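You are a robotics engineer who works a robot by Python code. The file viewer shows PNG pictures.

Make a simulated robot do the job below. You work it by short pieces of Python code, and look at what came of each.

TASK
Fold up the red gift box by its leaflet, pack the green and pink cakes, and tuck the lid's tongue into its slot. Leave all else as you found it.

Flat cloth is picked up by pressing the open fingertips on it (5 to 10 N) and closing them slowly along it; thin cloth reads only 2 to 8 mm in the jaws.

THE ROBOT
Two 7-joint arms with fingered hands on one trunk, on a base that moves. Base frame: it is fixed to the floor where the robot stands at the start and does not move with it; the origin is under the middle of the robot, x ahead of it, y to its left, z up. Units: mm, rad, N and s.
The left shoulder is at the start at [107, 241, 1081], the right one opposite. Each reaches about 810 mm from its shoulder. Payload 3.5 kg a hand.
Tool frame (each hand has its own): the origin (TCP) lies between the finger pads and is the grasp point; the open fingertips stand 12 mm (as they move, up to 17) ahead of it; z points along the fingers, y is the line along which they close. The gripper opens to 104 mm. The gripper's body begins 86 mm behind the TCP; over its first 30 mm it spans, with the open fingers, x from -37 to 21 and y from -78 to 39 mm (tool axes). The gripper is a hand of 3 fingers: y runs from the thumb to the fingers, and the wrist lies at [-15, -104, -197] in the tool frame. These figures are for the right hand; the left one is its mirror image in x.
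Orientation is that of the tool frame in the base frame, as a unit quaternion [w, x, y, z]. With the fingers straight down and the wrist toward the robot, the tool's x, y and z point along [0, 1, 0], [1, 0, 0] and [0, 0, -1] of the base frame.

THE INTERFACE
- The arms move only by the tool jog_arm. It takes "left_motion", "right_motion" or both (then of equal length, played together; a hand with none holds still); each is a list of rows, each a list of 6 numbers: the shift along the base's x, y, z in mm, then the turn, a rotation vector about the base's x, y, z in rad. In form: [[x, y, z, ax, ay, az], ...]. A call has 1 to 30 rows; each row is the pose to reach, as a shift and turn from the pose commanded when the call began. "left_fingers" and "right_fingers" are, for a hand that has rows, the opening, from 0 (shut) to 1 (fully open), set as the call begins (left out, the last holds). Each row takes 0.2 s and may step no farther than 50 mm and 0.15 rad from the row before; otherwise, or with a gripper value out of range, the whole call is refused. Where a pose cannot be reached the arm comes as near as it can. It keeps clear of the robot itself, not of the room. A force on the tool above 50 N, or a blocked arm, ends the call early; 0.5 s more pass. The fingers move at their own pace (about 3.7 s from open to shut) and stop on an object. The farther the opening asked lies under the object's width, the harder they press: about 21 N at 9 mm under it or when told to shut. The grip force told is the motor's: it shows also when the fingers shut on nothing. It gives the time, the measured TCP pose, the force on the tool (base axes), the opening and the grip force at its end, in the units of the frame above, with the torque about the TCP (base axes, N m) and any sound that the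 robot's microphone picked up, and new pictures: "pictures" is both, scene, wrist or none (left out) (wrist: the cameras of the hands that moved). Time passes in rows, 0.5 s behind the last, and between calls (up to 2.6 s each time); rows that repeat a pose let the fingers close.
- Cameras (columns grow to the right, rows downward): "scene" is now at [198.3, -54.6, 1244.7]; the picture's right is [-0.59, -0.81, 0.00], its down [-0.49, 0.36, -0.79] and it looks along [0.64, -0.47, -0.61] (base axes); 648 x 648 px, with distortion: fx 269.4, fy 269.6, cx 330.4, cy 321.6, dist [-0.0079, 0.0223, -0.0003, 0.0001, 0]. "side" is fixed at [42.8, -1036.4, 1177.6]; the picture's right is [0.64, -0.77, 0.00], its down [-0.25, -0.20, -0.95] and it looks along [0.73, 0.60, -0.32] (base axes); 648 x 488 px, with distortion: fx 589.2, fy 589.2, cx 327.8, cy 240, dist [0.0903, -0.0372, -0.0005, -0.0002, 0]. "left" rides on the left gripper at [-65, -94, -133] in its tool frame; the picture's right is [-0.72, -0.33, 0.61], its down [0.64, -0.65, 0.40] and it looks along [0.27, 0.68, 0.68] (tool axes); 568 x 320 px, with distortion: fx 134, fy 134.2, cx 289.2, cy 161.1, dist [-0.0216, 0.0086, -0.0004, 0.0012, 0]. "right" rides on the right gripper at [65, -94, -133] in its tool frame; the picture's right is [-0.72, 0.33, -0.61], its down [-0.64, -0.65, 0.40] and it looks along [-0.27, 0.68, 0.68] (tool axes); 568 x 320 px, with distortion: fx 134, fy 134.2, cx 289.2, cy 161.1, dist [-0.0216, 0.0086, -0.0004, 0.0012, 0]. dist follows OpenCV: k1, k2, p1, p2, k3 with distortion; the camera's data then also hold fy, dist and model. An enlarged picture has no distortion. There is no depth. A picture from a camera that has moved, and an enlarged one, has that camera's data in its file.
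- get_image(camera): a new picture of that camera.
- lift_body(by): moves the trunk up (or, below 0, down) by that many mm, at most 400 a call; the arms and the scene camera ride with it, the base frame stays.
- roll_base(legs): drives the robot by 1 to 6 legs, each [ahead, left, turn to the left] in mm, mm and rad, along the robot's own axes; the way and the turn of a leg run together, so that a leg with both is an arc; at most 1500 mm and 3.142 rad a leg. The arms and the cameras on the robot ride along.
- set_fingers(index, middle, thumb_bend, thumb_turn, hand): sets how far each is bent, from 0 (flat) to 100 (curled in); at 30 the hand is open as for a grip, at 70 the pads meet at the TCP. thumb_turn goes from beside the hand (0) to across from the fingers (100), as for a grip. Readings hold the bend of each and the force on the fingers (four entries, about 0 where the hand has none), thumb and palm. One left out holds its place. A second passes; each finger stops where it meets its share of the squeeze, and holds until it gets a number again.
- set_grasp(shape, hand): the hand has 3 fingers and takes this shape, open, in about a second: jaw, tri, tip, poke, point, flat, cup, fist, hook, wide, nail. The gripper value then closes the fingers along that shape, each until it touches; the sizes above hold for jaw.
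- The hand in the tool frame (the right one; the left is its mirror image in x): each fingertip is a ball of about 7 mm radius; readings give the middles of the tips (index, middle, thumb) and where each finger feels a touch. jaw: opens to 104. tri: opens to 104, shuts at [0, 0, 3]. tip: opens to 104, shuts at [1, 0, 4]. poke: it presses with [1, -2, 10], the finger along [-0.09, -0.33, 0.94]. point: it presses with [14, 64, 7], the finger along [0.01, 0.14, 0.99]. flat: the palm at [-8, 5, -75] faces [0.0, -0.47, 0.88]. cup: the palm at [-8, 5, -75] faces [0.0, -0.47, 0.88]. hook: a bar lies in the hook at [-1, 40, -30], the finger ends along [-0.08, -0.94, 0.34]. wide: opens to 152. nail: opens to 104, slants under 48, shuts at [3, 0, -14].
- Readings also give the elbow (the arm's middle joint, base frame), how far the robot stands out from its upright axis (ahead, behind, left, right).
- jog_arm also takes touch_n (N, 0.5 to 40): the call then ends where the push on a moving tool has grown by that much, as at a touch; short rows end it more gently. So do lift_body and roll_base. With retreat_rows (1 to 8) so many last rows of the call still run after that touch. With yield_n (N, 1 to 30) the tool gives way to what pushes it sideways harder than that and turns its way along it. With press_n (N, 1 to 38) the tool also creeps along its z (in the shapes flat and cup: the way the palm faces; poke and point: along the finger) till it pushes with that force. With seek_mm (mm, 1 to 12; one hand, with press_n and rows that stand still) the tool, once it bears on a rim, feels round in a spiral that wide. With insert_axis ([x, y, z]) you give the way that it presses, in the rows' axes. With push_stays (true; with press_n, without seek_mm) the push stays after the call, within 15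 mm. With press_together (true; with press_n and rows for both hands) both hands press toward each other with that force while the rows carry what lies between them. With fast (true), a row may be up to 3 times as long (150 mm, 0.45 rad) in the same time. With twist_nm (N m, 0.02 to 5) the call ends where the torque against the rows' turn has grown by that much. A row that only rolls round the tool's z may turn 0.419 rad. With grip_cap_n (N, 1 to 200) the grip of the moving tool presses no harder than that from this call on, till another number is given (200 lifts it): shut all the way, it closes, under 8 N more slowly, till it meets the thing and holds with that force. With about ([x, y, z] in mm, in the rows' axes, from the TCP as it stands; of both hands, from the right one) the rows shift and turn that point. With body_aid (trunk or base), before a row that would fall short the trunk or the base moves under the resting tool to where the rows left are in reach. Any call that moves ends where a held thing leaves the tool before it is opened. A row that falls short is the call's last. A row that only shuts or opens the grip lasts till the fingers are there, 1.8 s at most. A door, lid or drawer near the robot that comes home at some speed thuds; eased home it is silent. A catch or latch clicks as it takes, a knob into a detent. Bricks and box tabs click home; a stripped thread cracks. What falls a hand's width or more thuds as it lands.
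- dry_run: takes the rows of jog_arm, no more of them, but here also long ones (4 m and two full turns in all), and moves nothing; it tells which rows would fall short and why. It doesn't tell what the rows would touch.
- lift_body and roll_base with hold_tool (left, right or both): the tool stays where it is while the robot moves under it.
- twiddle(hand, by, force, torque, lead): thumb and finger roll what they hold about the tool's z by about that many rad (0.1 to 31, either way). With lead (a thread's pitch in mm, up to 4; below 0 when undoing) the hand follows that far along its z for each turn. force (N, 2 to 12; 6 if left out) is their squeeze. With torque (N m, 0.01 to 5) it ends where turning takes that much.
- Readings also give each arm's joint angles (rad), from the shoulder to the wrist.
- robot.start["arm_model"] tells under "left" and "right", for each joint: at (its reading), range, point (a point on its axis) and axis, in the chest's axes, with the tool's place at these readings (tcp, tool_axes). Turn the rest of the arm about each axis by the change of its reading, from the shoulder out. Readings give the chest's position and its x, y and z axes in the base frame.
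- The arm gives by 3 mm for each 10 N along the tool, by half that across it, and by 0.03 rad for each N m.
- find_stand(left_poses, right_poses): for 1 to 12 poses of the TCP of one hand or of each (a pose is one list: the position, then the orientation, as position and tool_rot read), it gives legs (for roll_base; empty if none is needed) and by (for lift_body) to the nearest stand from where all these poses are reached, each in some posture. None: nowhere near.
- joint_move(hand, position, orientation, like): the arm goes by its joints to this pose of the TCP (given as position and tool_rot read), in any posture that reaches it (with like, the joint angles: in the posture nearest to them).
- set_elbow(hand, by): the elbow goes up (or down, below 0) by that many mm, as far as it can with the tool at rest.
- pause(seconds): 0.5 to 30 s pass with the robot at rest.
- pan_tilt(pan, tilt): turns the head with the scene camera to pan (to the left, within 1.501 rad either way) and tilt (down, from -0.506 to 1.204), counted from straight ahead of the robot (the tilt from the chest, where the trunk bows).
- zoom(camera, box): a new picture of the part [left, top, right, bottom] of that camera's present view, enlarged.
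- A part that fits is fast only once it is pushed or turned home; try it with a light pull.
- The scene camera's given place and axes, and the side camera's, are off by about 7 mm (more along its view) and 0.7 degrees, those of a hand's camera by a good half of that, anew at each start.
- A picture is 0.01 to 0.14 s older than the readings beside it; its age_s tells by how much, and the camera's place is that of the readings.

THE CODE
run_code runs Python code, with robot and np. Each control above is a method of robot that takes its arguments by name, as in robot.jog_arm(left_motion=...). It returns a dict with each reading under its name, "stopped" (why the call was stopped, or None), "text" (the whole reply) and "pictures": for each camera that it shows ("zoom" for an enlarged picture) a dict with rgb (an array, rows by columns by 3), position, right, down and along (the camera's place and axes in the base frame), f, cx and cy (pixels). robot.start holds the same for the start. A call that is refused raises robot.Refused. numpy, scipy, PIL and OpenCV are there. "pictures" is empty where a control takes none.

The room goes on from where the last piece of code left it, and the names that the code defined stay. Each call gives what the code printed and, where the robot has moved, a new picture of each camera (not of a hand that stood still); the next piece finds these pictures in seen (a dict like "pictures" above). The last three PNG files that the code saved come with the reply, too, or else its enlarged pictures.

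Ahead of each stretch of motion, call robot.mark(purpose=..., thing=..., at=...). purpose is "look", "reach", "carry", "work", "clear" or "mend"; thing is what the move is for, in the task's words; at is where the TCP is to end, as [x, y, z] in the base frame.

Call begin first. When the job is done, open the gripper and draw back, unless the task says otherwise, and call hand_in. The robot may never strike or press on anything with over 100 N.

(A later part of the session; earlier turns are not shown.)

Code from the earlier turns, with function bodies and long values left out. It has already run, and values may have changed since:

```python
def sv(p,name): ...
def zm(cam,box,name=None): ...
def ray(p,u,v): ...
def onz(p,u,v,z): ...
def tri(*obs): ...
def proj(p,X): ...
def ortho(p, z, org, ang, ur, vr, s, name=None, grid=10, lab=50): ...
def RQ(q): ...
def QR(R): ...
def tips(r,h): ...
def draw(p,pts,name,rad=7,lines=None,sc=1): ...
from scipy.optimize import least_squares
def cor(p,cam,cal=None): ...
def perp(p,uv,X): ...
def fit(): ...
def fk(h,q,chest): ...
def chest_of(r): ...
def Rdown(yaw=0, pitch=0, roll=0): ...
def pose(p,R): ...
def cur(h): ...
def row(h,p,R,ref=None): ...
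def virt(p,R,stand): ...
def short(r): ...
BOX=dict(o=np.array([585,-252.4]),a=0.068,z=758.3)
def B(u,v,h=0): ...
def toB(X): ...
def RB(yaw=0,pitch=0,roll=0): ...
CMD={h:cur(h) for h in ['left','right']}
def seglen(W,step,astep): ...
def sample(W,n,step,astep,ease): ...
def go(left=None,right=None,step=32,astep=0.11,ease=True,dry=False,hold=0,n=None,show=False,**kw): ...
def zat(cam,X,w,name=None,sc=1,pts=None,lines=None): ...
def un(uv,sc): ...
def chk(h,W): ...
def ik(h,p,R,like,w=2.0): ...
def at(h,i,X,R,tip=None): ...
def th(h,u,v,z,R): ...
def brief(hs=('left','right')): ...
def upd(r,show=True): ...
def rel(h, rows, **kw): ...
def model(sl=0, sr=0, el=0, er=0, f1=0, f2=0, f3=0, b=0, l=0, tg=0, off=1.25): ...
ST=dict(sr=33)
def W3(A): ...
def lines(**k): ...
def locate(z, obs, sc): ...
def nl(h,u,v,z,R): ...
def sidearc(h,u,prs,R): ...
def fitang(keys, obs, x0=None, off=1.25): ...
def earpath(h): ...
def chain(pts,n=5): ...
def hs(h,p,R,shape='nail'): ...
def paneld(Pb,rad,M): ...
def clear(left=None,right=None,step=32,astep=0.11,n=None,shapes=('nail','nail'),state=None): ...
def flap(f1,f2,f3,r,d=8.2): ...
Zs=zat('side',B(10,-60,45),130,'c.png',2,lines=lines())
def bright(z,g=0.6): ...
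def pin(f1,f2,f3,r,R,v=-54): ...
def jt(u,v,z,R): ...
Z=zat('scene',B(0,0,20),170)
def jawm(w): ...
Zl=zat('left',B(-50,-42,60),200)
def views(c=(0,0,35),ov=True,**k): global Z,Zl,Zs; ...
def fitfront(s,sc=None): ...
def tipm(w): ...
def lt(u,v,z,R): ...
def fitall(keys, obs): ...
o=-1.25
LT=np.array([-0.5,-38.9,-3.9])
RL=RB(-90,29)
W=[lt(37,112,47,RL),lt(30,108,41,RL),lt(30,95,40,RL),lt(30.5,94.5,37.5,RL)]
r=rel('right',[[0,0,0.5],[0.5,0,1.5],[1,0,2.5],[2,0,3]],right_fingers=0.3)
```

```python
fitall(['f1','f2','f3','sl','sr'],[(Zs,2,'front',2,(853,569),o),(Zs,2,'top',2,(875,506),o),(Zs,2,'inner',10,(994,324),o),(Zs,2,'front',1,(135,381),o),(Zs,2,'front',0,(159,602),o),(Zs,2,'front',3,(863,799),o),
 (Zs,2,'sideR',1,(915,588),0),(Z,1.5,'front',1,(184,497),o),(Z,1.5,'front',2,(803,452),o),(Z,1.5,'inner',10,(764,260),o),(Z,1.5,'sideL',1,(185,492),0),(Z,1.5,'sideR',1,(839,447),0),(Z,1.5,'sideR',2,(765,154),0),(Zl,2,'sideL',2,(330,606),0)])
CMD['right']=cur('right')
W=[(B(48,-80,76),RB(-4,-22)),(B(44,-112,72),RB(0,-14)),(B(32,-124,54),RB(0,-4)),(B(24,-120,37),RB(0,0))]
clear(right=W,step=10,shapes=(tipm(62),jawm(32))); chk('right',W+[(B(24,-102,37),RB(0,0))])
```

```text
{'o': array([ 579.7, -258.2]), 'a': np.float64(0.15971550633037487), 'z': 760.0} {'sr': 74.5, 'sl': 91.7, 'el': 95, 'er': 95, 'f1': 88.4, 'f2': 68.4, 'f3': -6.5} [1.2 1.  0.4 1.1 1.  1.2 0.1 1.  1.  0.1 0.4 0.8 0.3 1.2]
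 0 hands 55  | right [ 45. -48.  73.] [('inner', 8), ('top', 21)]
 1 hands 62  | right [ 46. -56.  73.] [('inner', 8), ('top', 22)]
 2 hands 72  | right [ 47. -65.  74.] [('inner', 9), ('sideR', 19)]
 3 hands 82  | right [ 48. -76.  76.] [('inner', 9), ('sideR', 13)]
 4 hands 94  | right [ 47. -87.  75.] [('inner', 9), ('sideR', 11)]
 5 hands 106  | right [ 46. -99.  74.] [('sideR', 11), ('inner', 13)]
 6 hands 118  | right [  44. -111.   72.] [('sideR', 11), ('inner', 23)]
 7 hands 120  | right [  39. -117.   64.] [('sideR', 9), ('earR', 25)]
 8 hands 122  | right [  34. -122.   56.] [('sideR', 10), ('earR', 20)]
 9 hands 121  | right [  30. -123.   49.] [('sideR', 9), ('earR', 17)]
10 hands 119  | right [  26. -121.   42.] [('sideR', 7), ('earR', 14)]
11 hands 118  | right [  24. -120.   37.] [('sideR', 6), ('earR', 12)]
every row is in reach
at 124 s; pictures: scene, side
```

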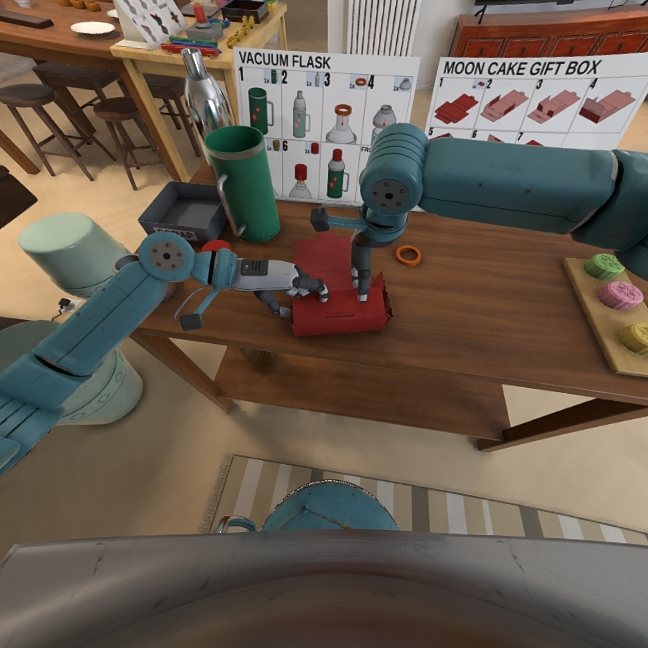

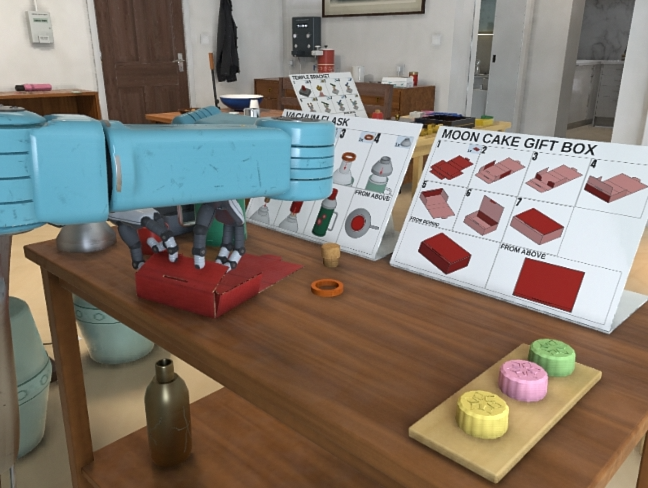

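```python
r=go(right=W,step=12); assert not r['stopped']
CMD['right']=cur('right')
robot.mark(purpose='work',thing='red gift box: square the right wall',at=list(B(24,-103,37)))
r=go(right=[(B(24,-103,37),RB(0,0))],step=4,touch_n=4)
views(ov=False)
```

```text
t 127.2 stopped: None ["right joints allow a turn about the tool's z of: [1.745, -4.014]"]
left tcp [30.3 58.  51.5] cmd [29.6 58.5 50.9] F [0.0, -0.5, 0.7] mF None w 62.5 ff [1.2, 0.0, 0.0, 0.1, 0.2, 0.0] tips [[30.8, 26.5, 72.6], [39.5, 84.2, 91.0], [29.5, 93.8, 35.9]] press None
   touch [[5.2, 38.9, 4.5], None, None] [[35.9, 21.9, 66.6], None, None]
right tcp [  22.7 -118.7   35.9] cmd [  24. -120.   37.] F [0.4, 0.6, 0.4] mF None w 32.2 ff [0.0, 0.1, 0.0, 0.0, 0.0, 0.1] tips [[44.8, -112.8, 31.9], [45.6, -129.8, 32.3], [-1.5, -118.8, 33.8]] press None
t 128.6 stopped: None ["right joints allow a turn about the tool's z of: [1.745, -4.014]"]
left tcp [30.4 58.1 51.4] cmd [29.6 58.5 50.9] F [0.2, -0.4, 1.1] mF None w 62.4 ff [1.0, 0.1, 0.1, 0.0, 0.2, 0.0] tips [[29.5, 26.7, 72.4], [39.5, 84.3, 90.9], [29.5, 93.9, 35.8]] press None
   touch [[3.4, 37.3, 4.8], None, None] [[34.1, 23.2, 65.4], None, None]
right tcp [  25.8 -103.6   37.7] cmd [  24. -103.   37.] F [-0.6, -1.1, -0.7] mF None w 31.9 ff [0.3, 0.0, 0.0, 0.1, 0.1, 0.0] tips [[48.0, -97.7, 33.7], [48.7, -114.7, 34.1], [1.6, -103.7, 35.6]] press None
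at 129 s; pictures: scene, right, side, a.png, b.png, c.png
```

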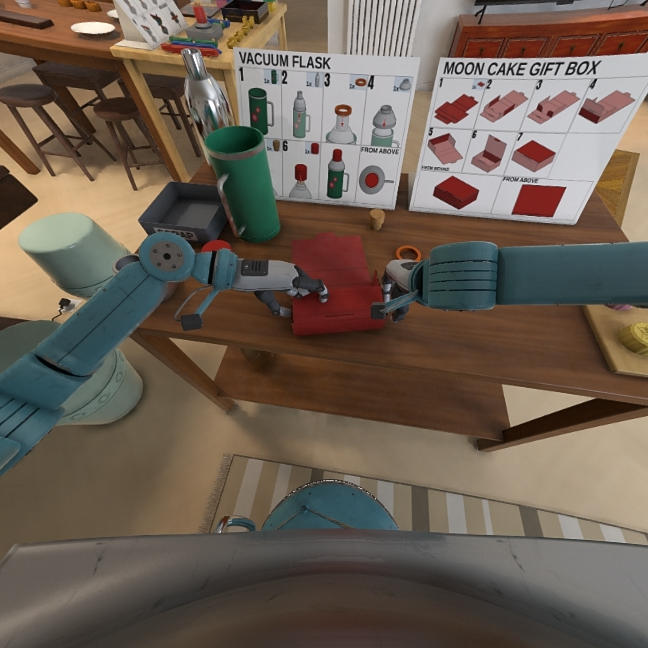

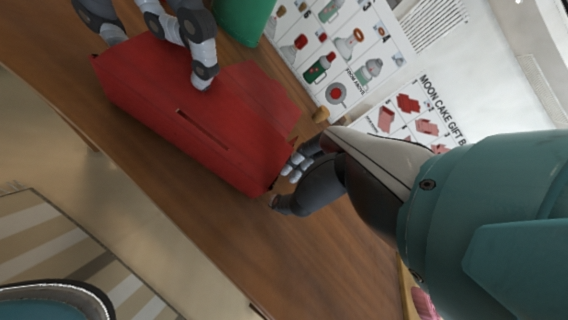

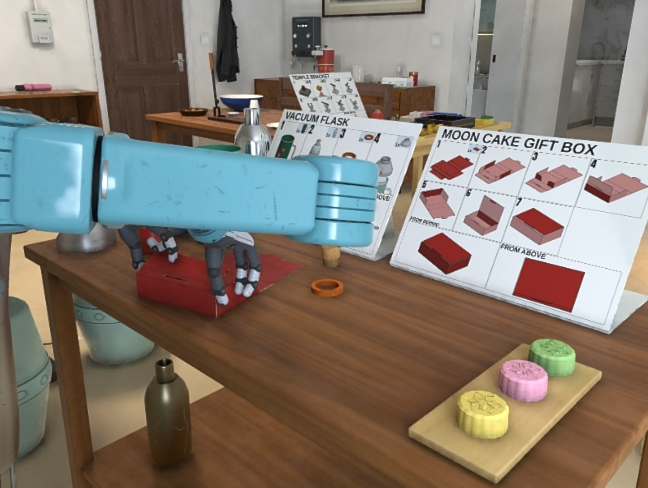

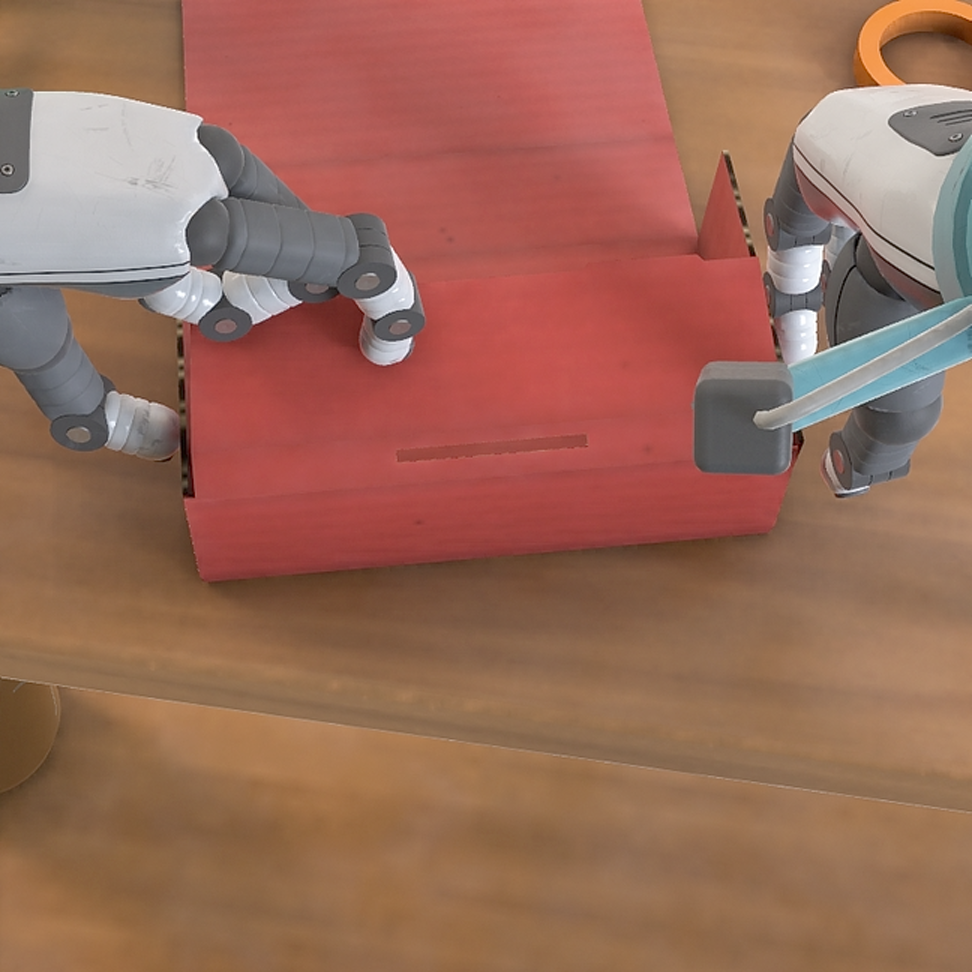

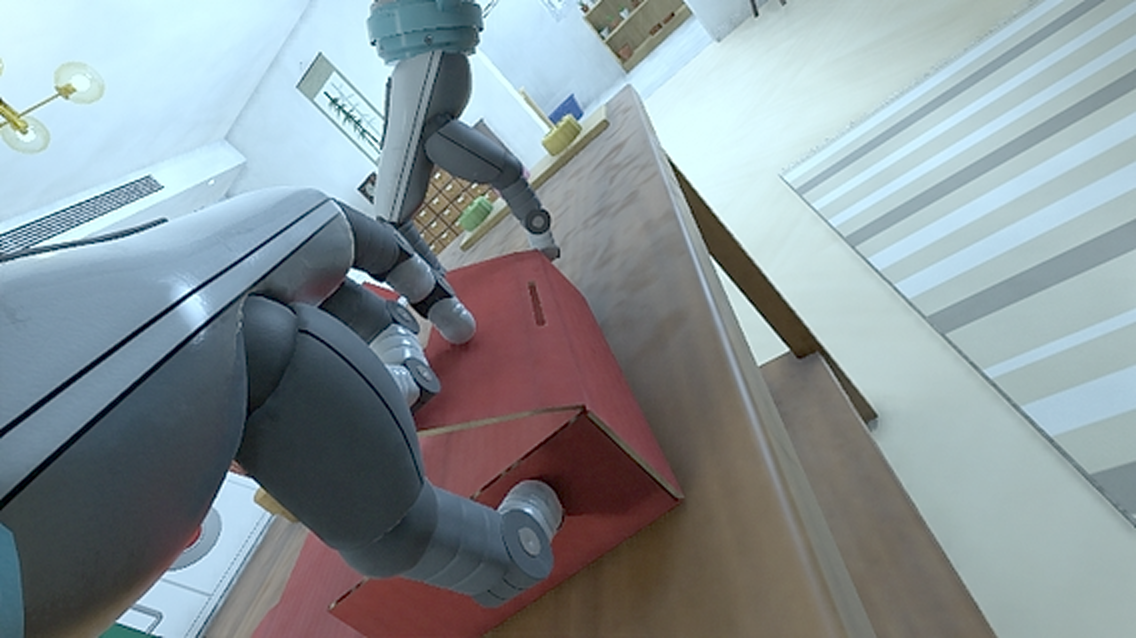

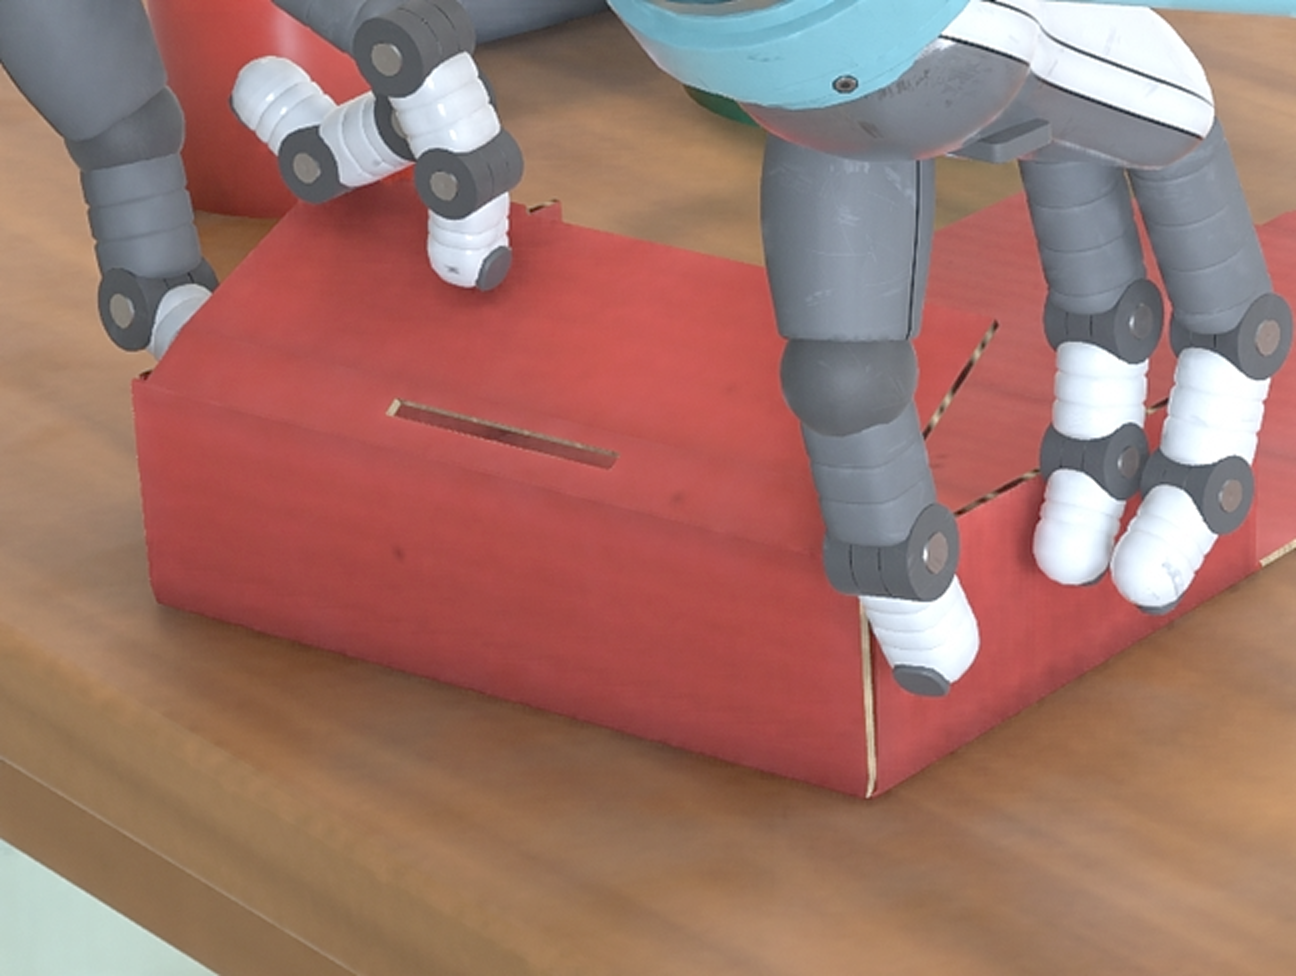

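```python
t0=toB(CMD['left'][0]+CMD['left'][1].apply(LT)); print(t0)
W=[lt(t0[0]+du,t0[1]+dv,t0[2]+dz,RB(-89.3,p)) for du,dv,dz,p in [(3.5,0.3,-6,28.5),(6.5,0.6,-12,27.5),(8,0.9,-18,26.5),(7.5,1.0,-23,25.5)]]
robot.mark(purpose='work',thing='red gift box: roll the front flap over the ears',at=list(W[-1][0]))
r=go(left=W,right=[(B(24,-101.8,37),RB(0,0))],step=3.5,touch_n=7)
views(ov=False)
```

```text
[28.6 94.4 35.5]
t 130.6 stopped: None ["left joints allow a turn about the tool's z of: [2.618, -2.269]", "right joints allow a turn about the tool's z of: [1.745, -4.014]"]
left tcp [36.1 59.7 24.7] cmd [37.1 58.6 25.7] F [-0.2, -0.6, 2.1] mF None w 62.5 ff [2.0, 0.0, 0.0, 0.0, 0.0, 0.1] tips [[36.9, 26.3, 45.5], [45.2, 83.6, 65.7], [35.1, 96.4, 11.3]] press None
   touch [[-3.0, 39.9, 5.1], None, None] [[33.6, 21.5, 37.4], None, None]
right tcp [  24.9 -102.4   38.9] cmd [  24.  -101.8   37. ] F [0.2, -0.3, -0.3] mF None w 33.3 ff [0.0, 0.0, 0.0, 0.0, 0.0, 0.1] tips [[47.1, -96.6, 34.9], [47.8, -113.6, 35.3], [0.7, -102.5, 36.8]] press None
at 131 s; pictures: scene, left, side, a.png, b.png, c.png
```

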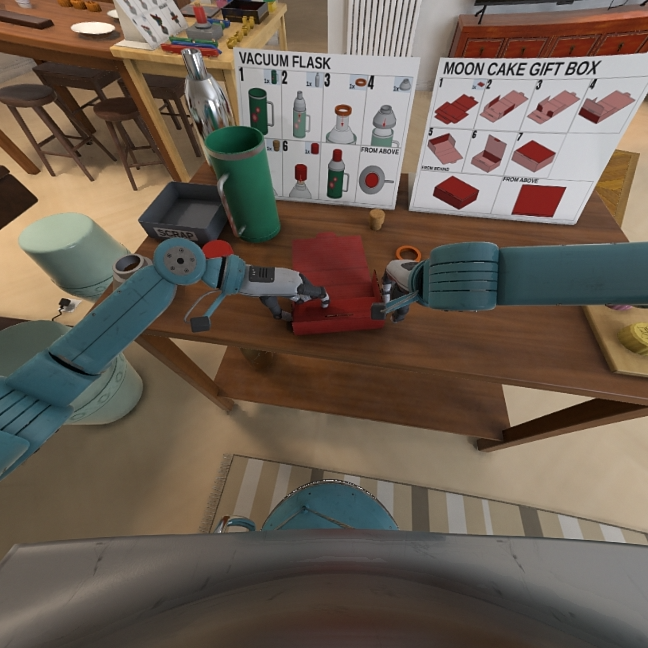

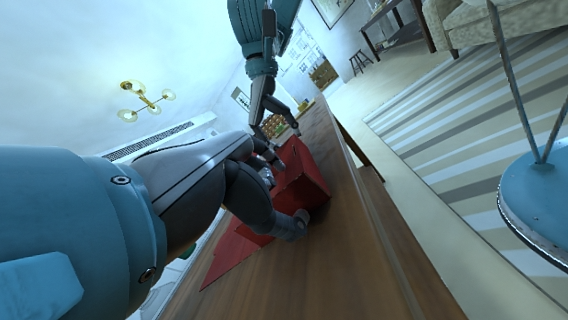

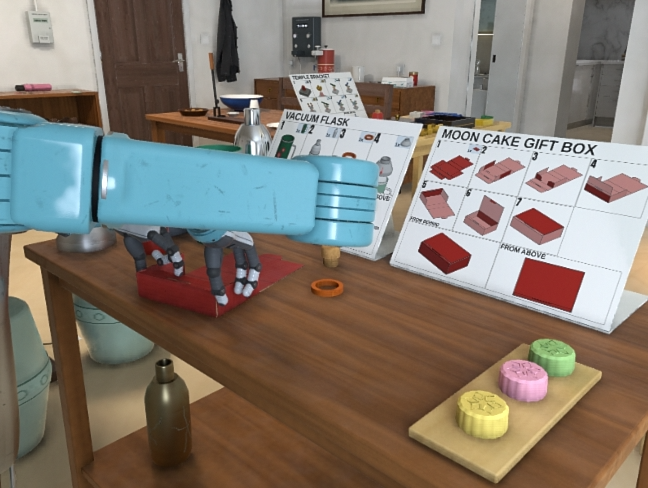

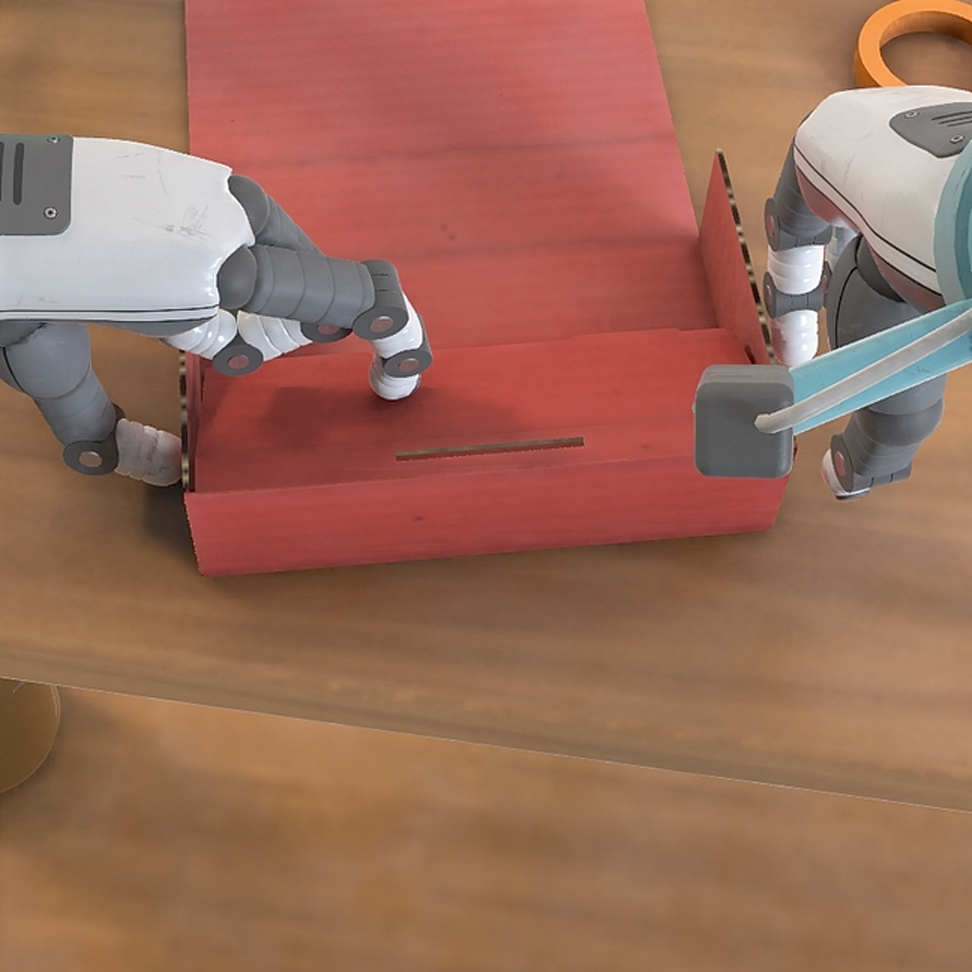

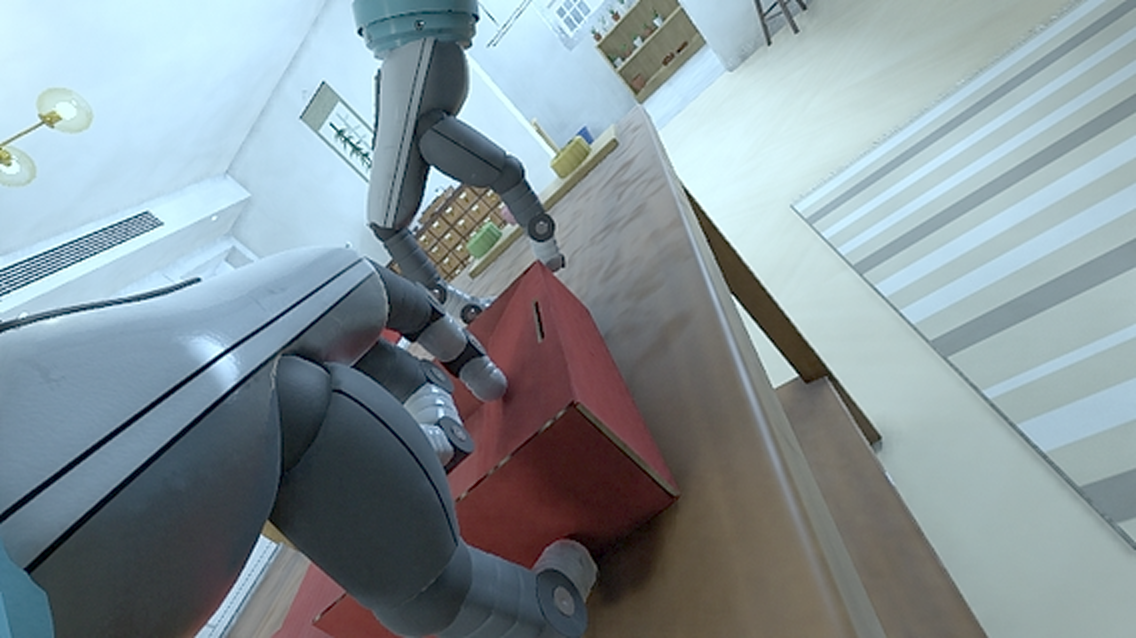

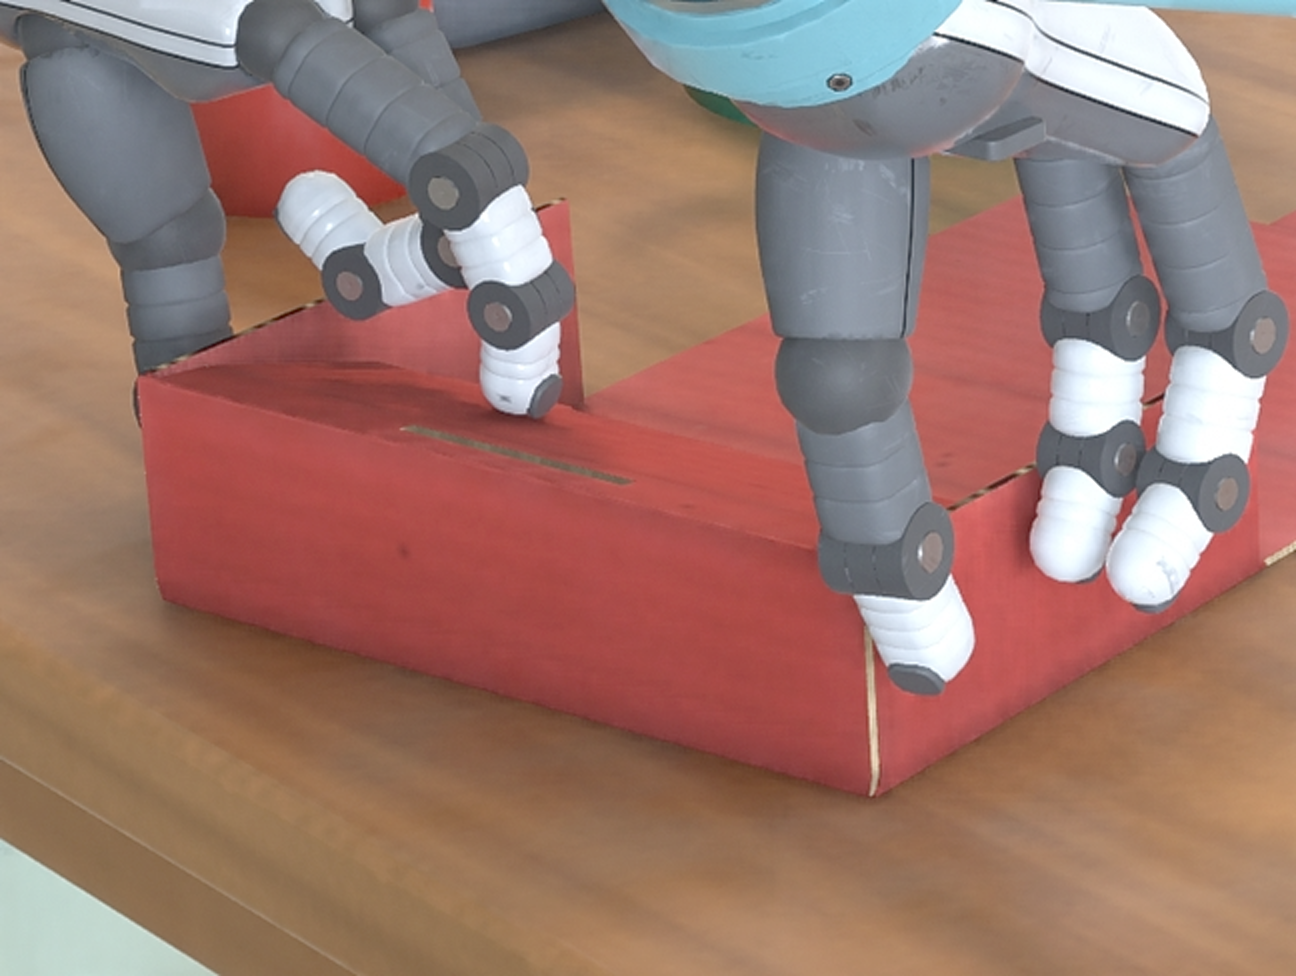

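```python
fitall(['f1','f2','f3','sl','sr'],[(Zs,2,'front',1,(139,377),o),(Zs,2,'front',0,(163,598),o),(Zs,2,'front',3,(872,795),o),(Zs,2,'sideL',2,(566,200),0),
 (Z,1.5,'front',1,(185,493),o),(Z,1.5,'front',0,(199,571),o),(Z,1.5,'front',3,(773,527),o),(Z,1.5,'inner',7,(657,328),o),(Z,1.5,'inner',8,(719,325),o),(Z,1.5,'sideL',1,(186,488),0),(Z,1.5,'sideR',2,(719,150),0),(Z,1.5,'slotT',0,(397,461),o),(Z,1.5,'slotT',3,(583,445),o),(Zl,2,'sideL',2,(314,622),0)])
CMD['right']=cur('right'); R0=RB(0,0)
W=[(B(24,-106,50),R0),(B(22,-100,66),R0),(B(17,-50,67),R0),(B(16,-36,60),R0),(B(16,-36,50),R0)]
clear(right=W,step=10,shapes=(tipm(62),jawm(42))); chk('right',W+[(B(16,-36,32),R0),(B(5,-36,24),R0)])
print(flap(ST['f1'],ST['f2'],ST['f3'],31))
```

```text
{'o': array([ 583.2, -258.2]), 'a': np.float64(0.1700858908038376), 'z': 760.0} {'sr': 91.4, 'sl': 90.6, 'el': 95, 'er': 95, 'f1': 89.4, 'f2': 29.6, 'f3': -32.9} [1.  0.7 1.3 1.  0.7 1.2 0.7 8.4 6.2 0.7 0.1 0.1 1.7 0.6]
 0 hands 108  | right [  22. -104.   44.] [('sideR', 3), ('front', 8)]
 1 hands 110  | right [  24. -106.   51.] [('sideR', 5), ('front', 10)]
 2 hands 107  | right [  23. -102.   60.] [('sideR', 6), ('front', 10)]
 3 hands 101  | right [ 21. -95.  66.] [('inner', 7), ('top', 8)]
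 4 hands 89  | right [ 20. -83.  66.] [('inner', 3), ('top', 5)]
 5 hands 77  | right [ 19. -71.  67.] [('inner', 4), ('top', 6)]
 6 hands 65  | right [ 18. -59.  67.] [('inner', 6), ('top', 7)]
 7 hands 54  | right [ 17. -48.  66.] [('inner', 7), ('top', 8)]
 8 hands 45  | right [ 16. -39.  62.] [('top', 6), ('front', 7)]
 9 hands 41  | right [ 16. -36.  56.] [('front', 4), ('top', 4)]
10 hands 41  | right [ 16. -36.  50.] [('front', 2), ('top', 2)]
every row is in reach
[-5.2 88.6]
at 131 s; pictures: scene, side
```

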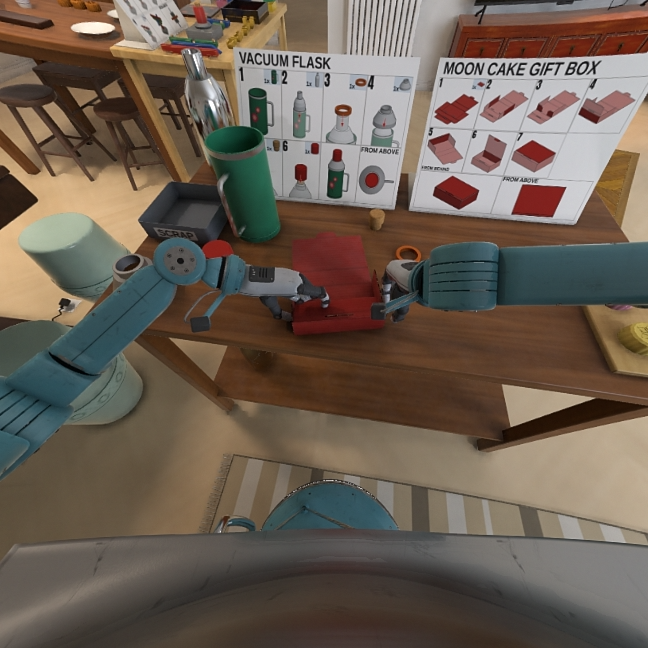

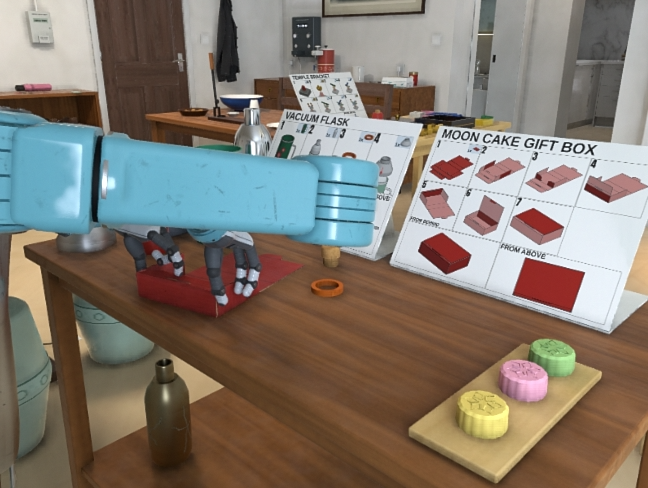

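```python
ST.update(f2=108,f3=0)
fitall(['f1','f2','f3','sl','sr'],[(Zs,2,'front',1,(139,377),o),(Zs,2,'front',0,(163,598),o),(Zs,2,'front',3,(872,795),o),(Zs,2,'sideL',2,(566,200),0),(Zs,2,'slotT',1,(413,426),o),(Zs,2,'slotT',2,(633,481),o),
 (Z,1.5,'front',1,(185,493),o),(Z,1.5,'front',0,(199,571),o),(Z,1.5,'front',3,(773,527),o),(Z,1.5,'inner',7,(657,328),o),(Z,1.5,'inner',8,(719,325),o),(Z,1.5,'sideL',1,(186,488),0),(Z,1.5,'sideR',2,(719,150),0),(Z,1.5,'slotT',0,(397,461),o),(Z,1.5,'slotT',3,(583,445),o),(Zl,2,'sideL',2,(314,622),0)])
print(flap(ST['f1'],ST['f2'],ST['f3'],31)); R0=RB(0,0)
assert 95<ST['f2']+ST['f3']<120
W=[(B(24,-106,50),R0),(B(22,-100,66),R0),(B(17,-50,67),R0),(B(15,-36,60),R0),(B(15,-36,50),R0)]
robot.mark(purpose='reach',thing='red gift box: front wall and inner flap',at=list(W[-1][0]))
r=go(right=W,step=11,right_fingers=0.42,grip_cap_n=16)
views()
```

```text
{'o': array([ 582.4, -261.9]), 'a': np.float64(0.1345813240917402), 'z': 760.0} {'sr': 101.3, 'sl': 83.1, 'el': 95, 'er': 95, 'f1': 85.1, 'f2': 92.5, 'f3': 10.3} [ 1.4  4.2  2.8  3.5  1.5  0.8  3.1  3.9  5.3 17.9  6.1  2.6  3.6  4.1  6.4  0.1]
[39.9 51.5]
t 133.0 stopped: None ["right joints allow a turn about the tool's z of: [1.571, -4.189]"]
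left tcp [32.7 64.8 24.5] cmd [33.4 63.5 25.7] F [0.0, -0.4, 1.6] mF None w 62.2 ff [1.4, 0.1, 0.0, 0.0, 0.0, 0.1] tips [[34.2, 33.0, 44.0], [41.3, 88.9, 65.5], [30.8, 101.4, 11.1]] press None
   touch [[-2.4, 38.1, 4.9], None, None] [[31.6, 28.3, 36.6], None, None]
right tcp [ 15.1 -35.9  49.1] cmd [ 15. -36.  50.] F [-0.7, 0.4, 0.4] mF None w 43.4 ff [0.0, 0.0, 0.0, 0.1, 0.1, 0.0] tips [[43.9, -30.3, 45.0], [42.4, -46.8, 45.2], [-14.6, -36.3, 45.6]] press None
at 133 s; pictures: scene, right, side, a.png, b.png, c.png
```

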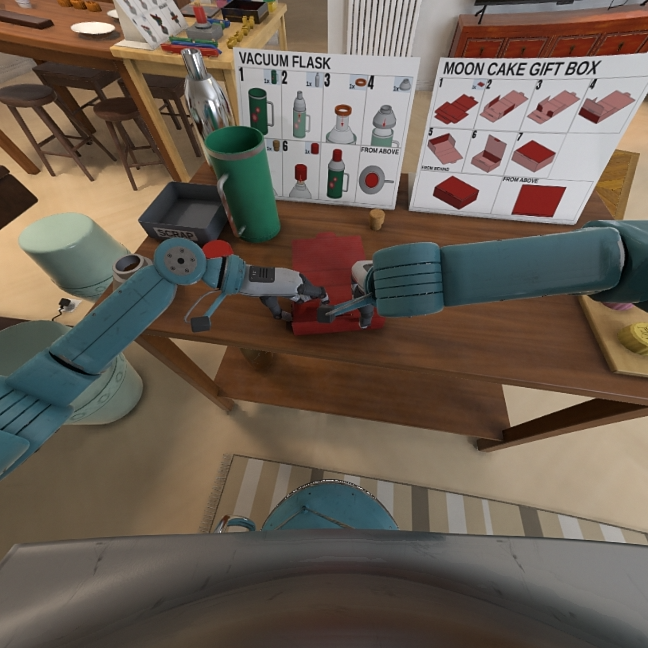

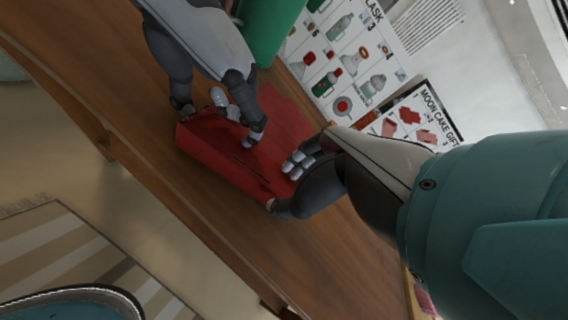

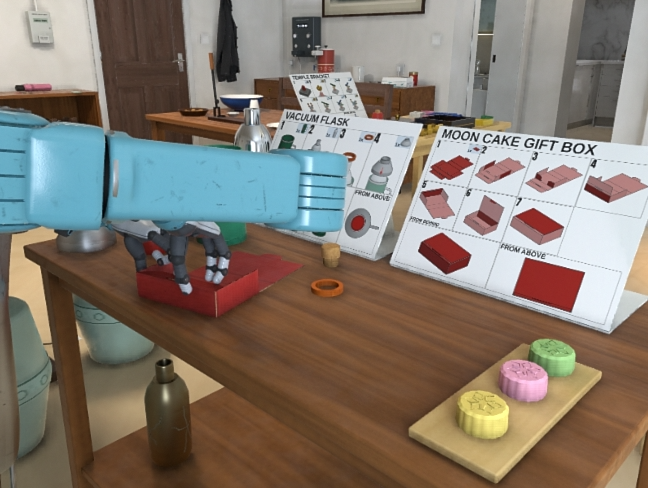

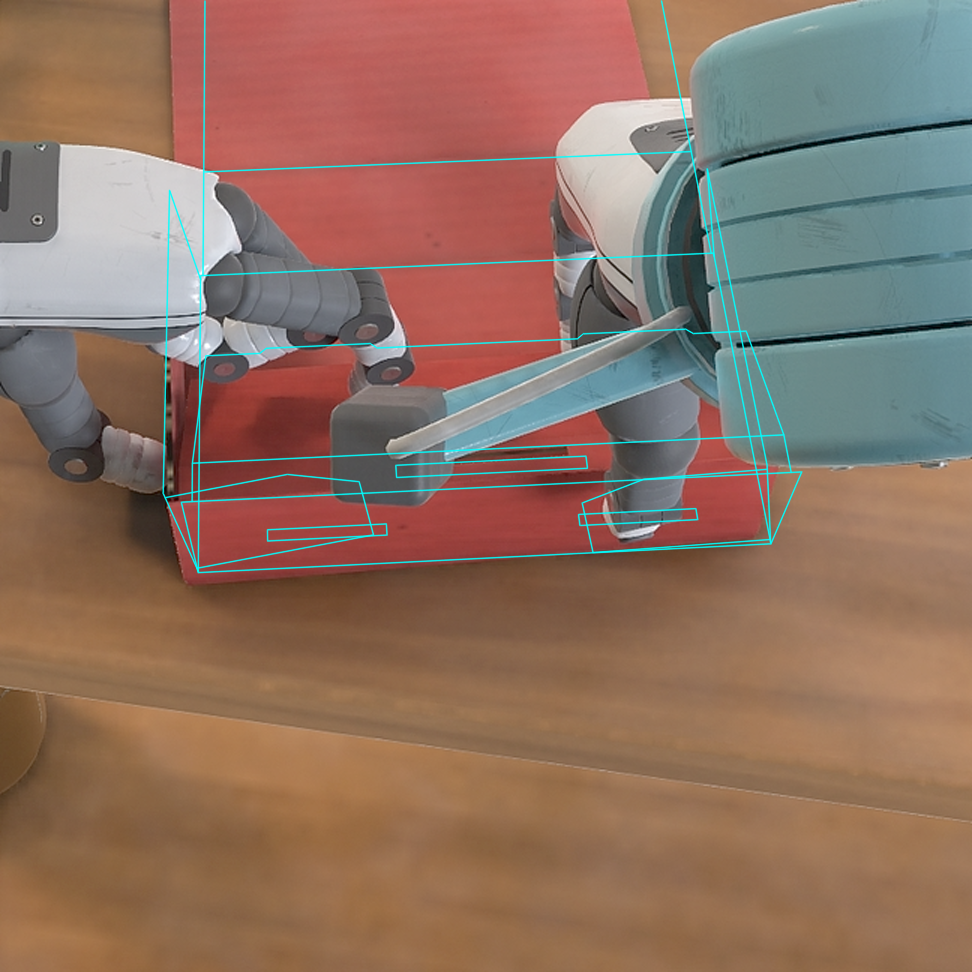

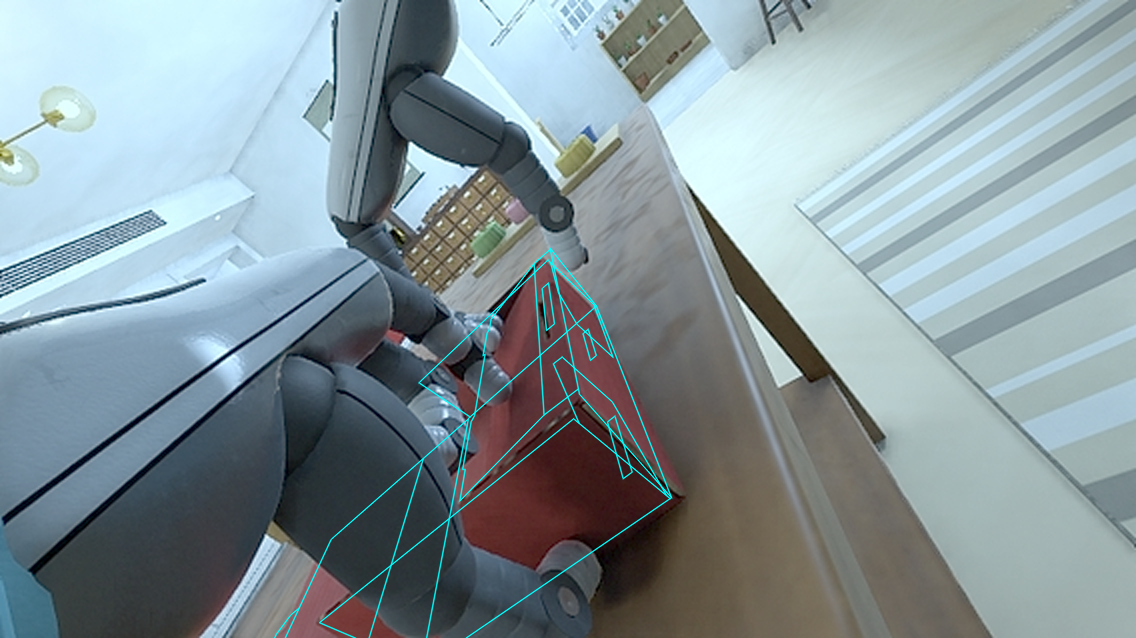

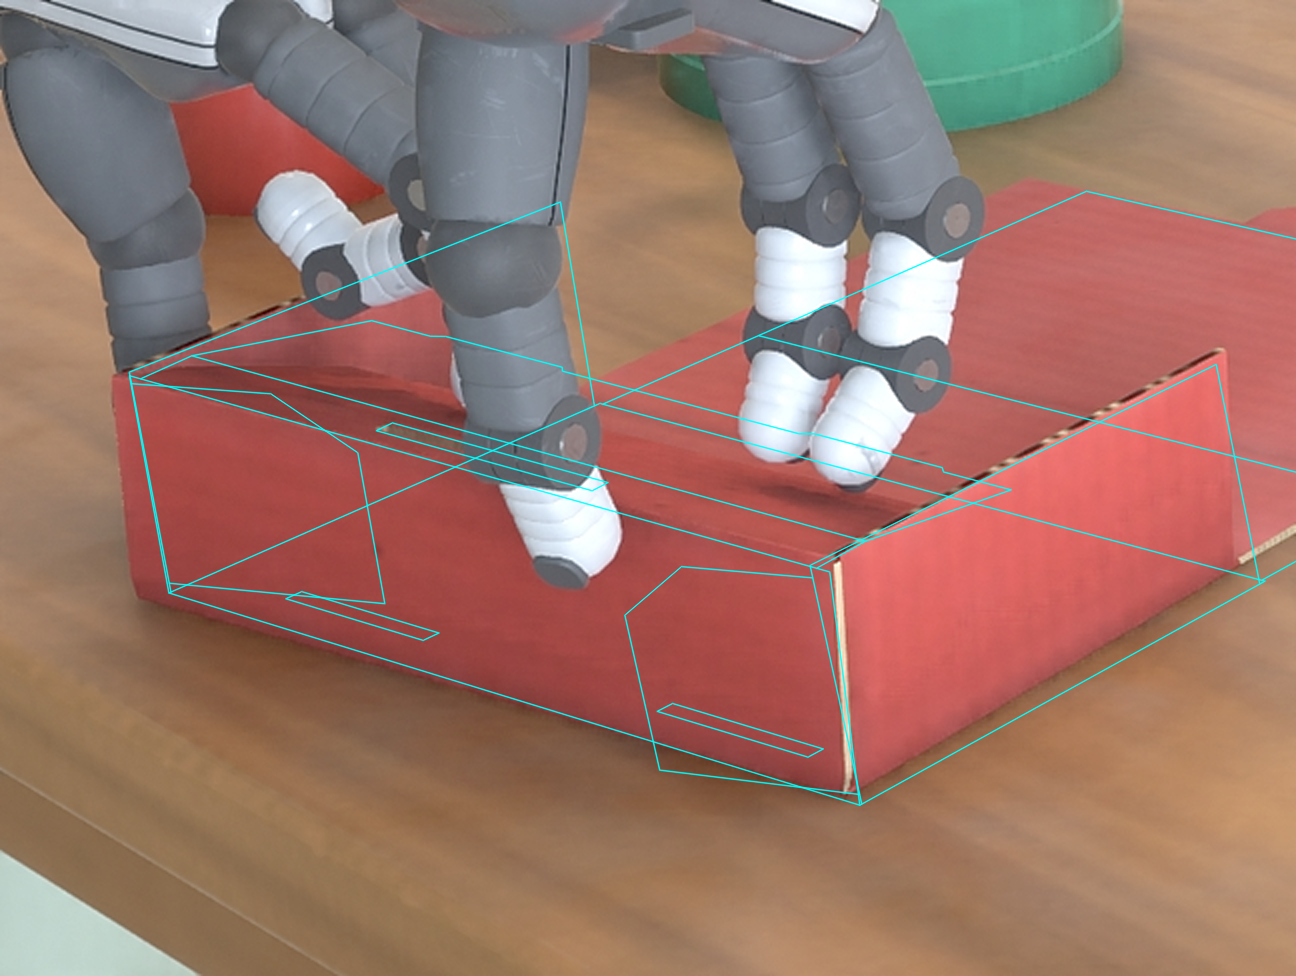

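```python
ST.update(f2=108,f3=0)
fitall(['f1','sl','sr'],[(Zs,2,'front',1,(112,374),o),(Zs,2,'front',0,(136,595),o),(Zs,2,'front',3,(845,792),o),(Zs,2,'front',2,(833,562),o),(Zs,2,'sideR',2,(1221,349),0),
 (Z,1.5,'front',1,(168,501),o),(Z,1.5,'front',0,(183,580),o),(Z,1.5,'front',3,(757,536),o),(Z,1.5,'sideL',1,(170,495),0),(Zl,2,'sideL',2,(320,621),0)])
brief(); Zr=zat('right',B(20,0,35),240); draw(bright(Zr),None,'a.png',sc=2,lines=[W3(a) for a in model(**ST,off=-1.25).values()])
```

```text
{'o': array([ 582.8, -257.5]), 'a': np.float64(0.1644221314278584), 'z': 760.0} {'sr': 93.3, 'sl': 91.6, 'el': 95, 'er': 95, 'f1': 88.4, 'f2': 108, 'f3': 0} [0.7 1.1 1.  1.2 0.7 0.8 0.5 0.7 0.5 0.4]
left tcp [33.5 59.5 24.5] cmd [34.2 58.3 25.7] F [0.0, -0.4, 1.6] mF None w 62.2 ff [1.4, 0.1, 0.0, 0.0, 0.0, 0.1] tips [[34.1, 27.8, 44.0], [42.8, 83.4, 65.5], [32.7, 96.3, 11.1]] press None
   touch [[-2.4, 38.1, 4.9], None, None] [[31.4, 23.1, 36.6], None, None]
right tcp [ 12.9 -40.5  49.1] cmd [ 12.8 -40.6  50. ] F [-0.7, 0.4, 0.4] mF None w 43.4 ff [0.0, 0.0, 0.0, 0.1, 0.1, 0.0] tips [[41.9, -35.8, 45.0], [39.9, -52.3, 45.2], [-16.8, -40.1, 45.6]] press None
at 133 s; pictures: a.png
```

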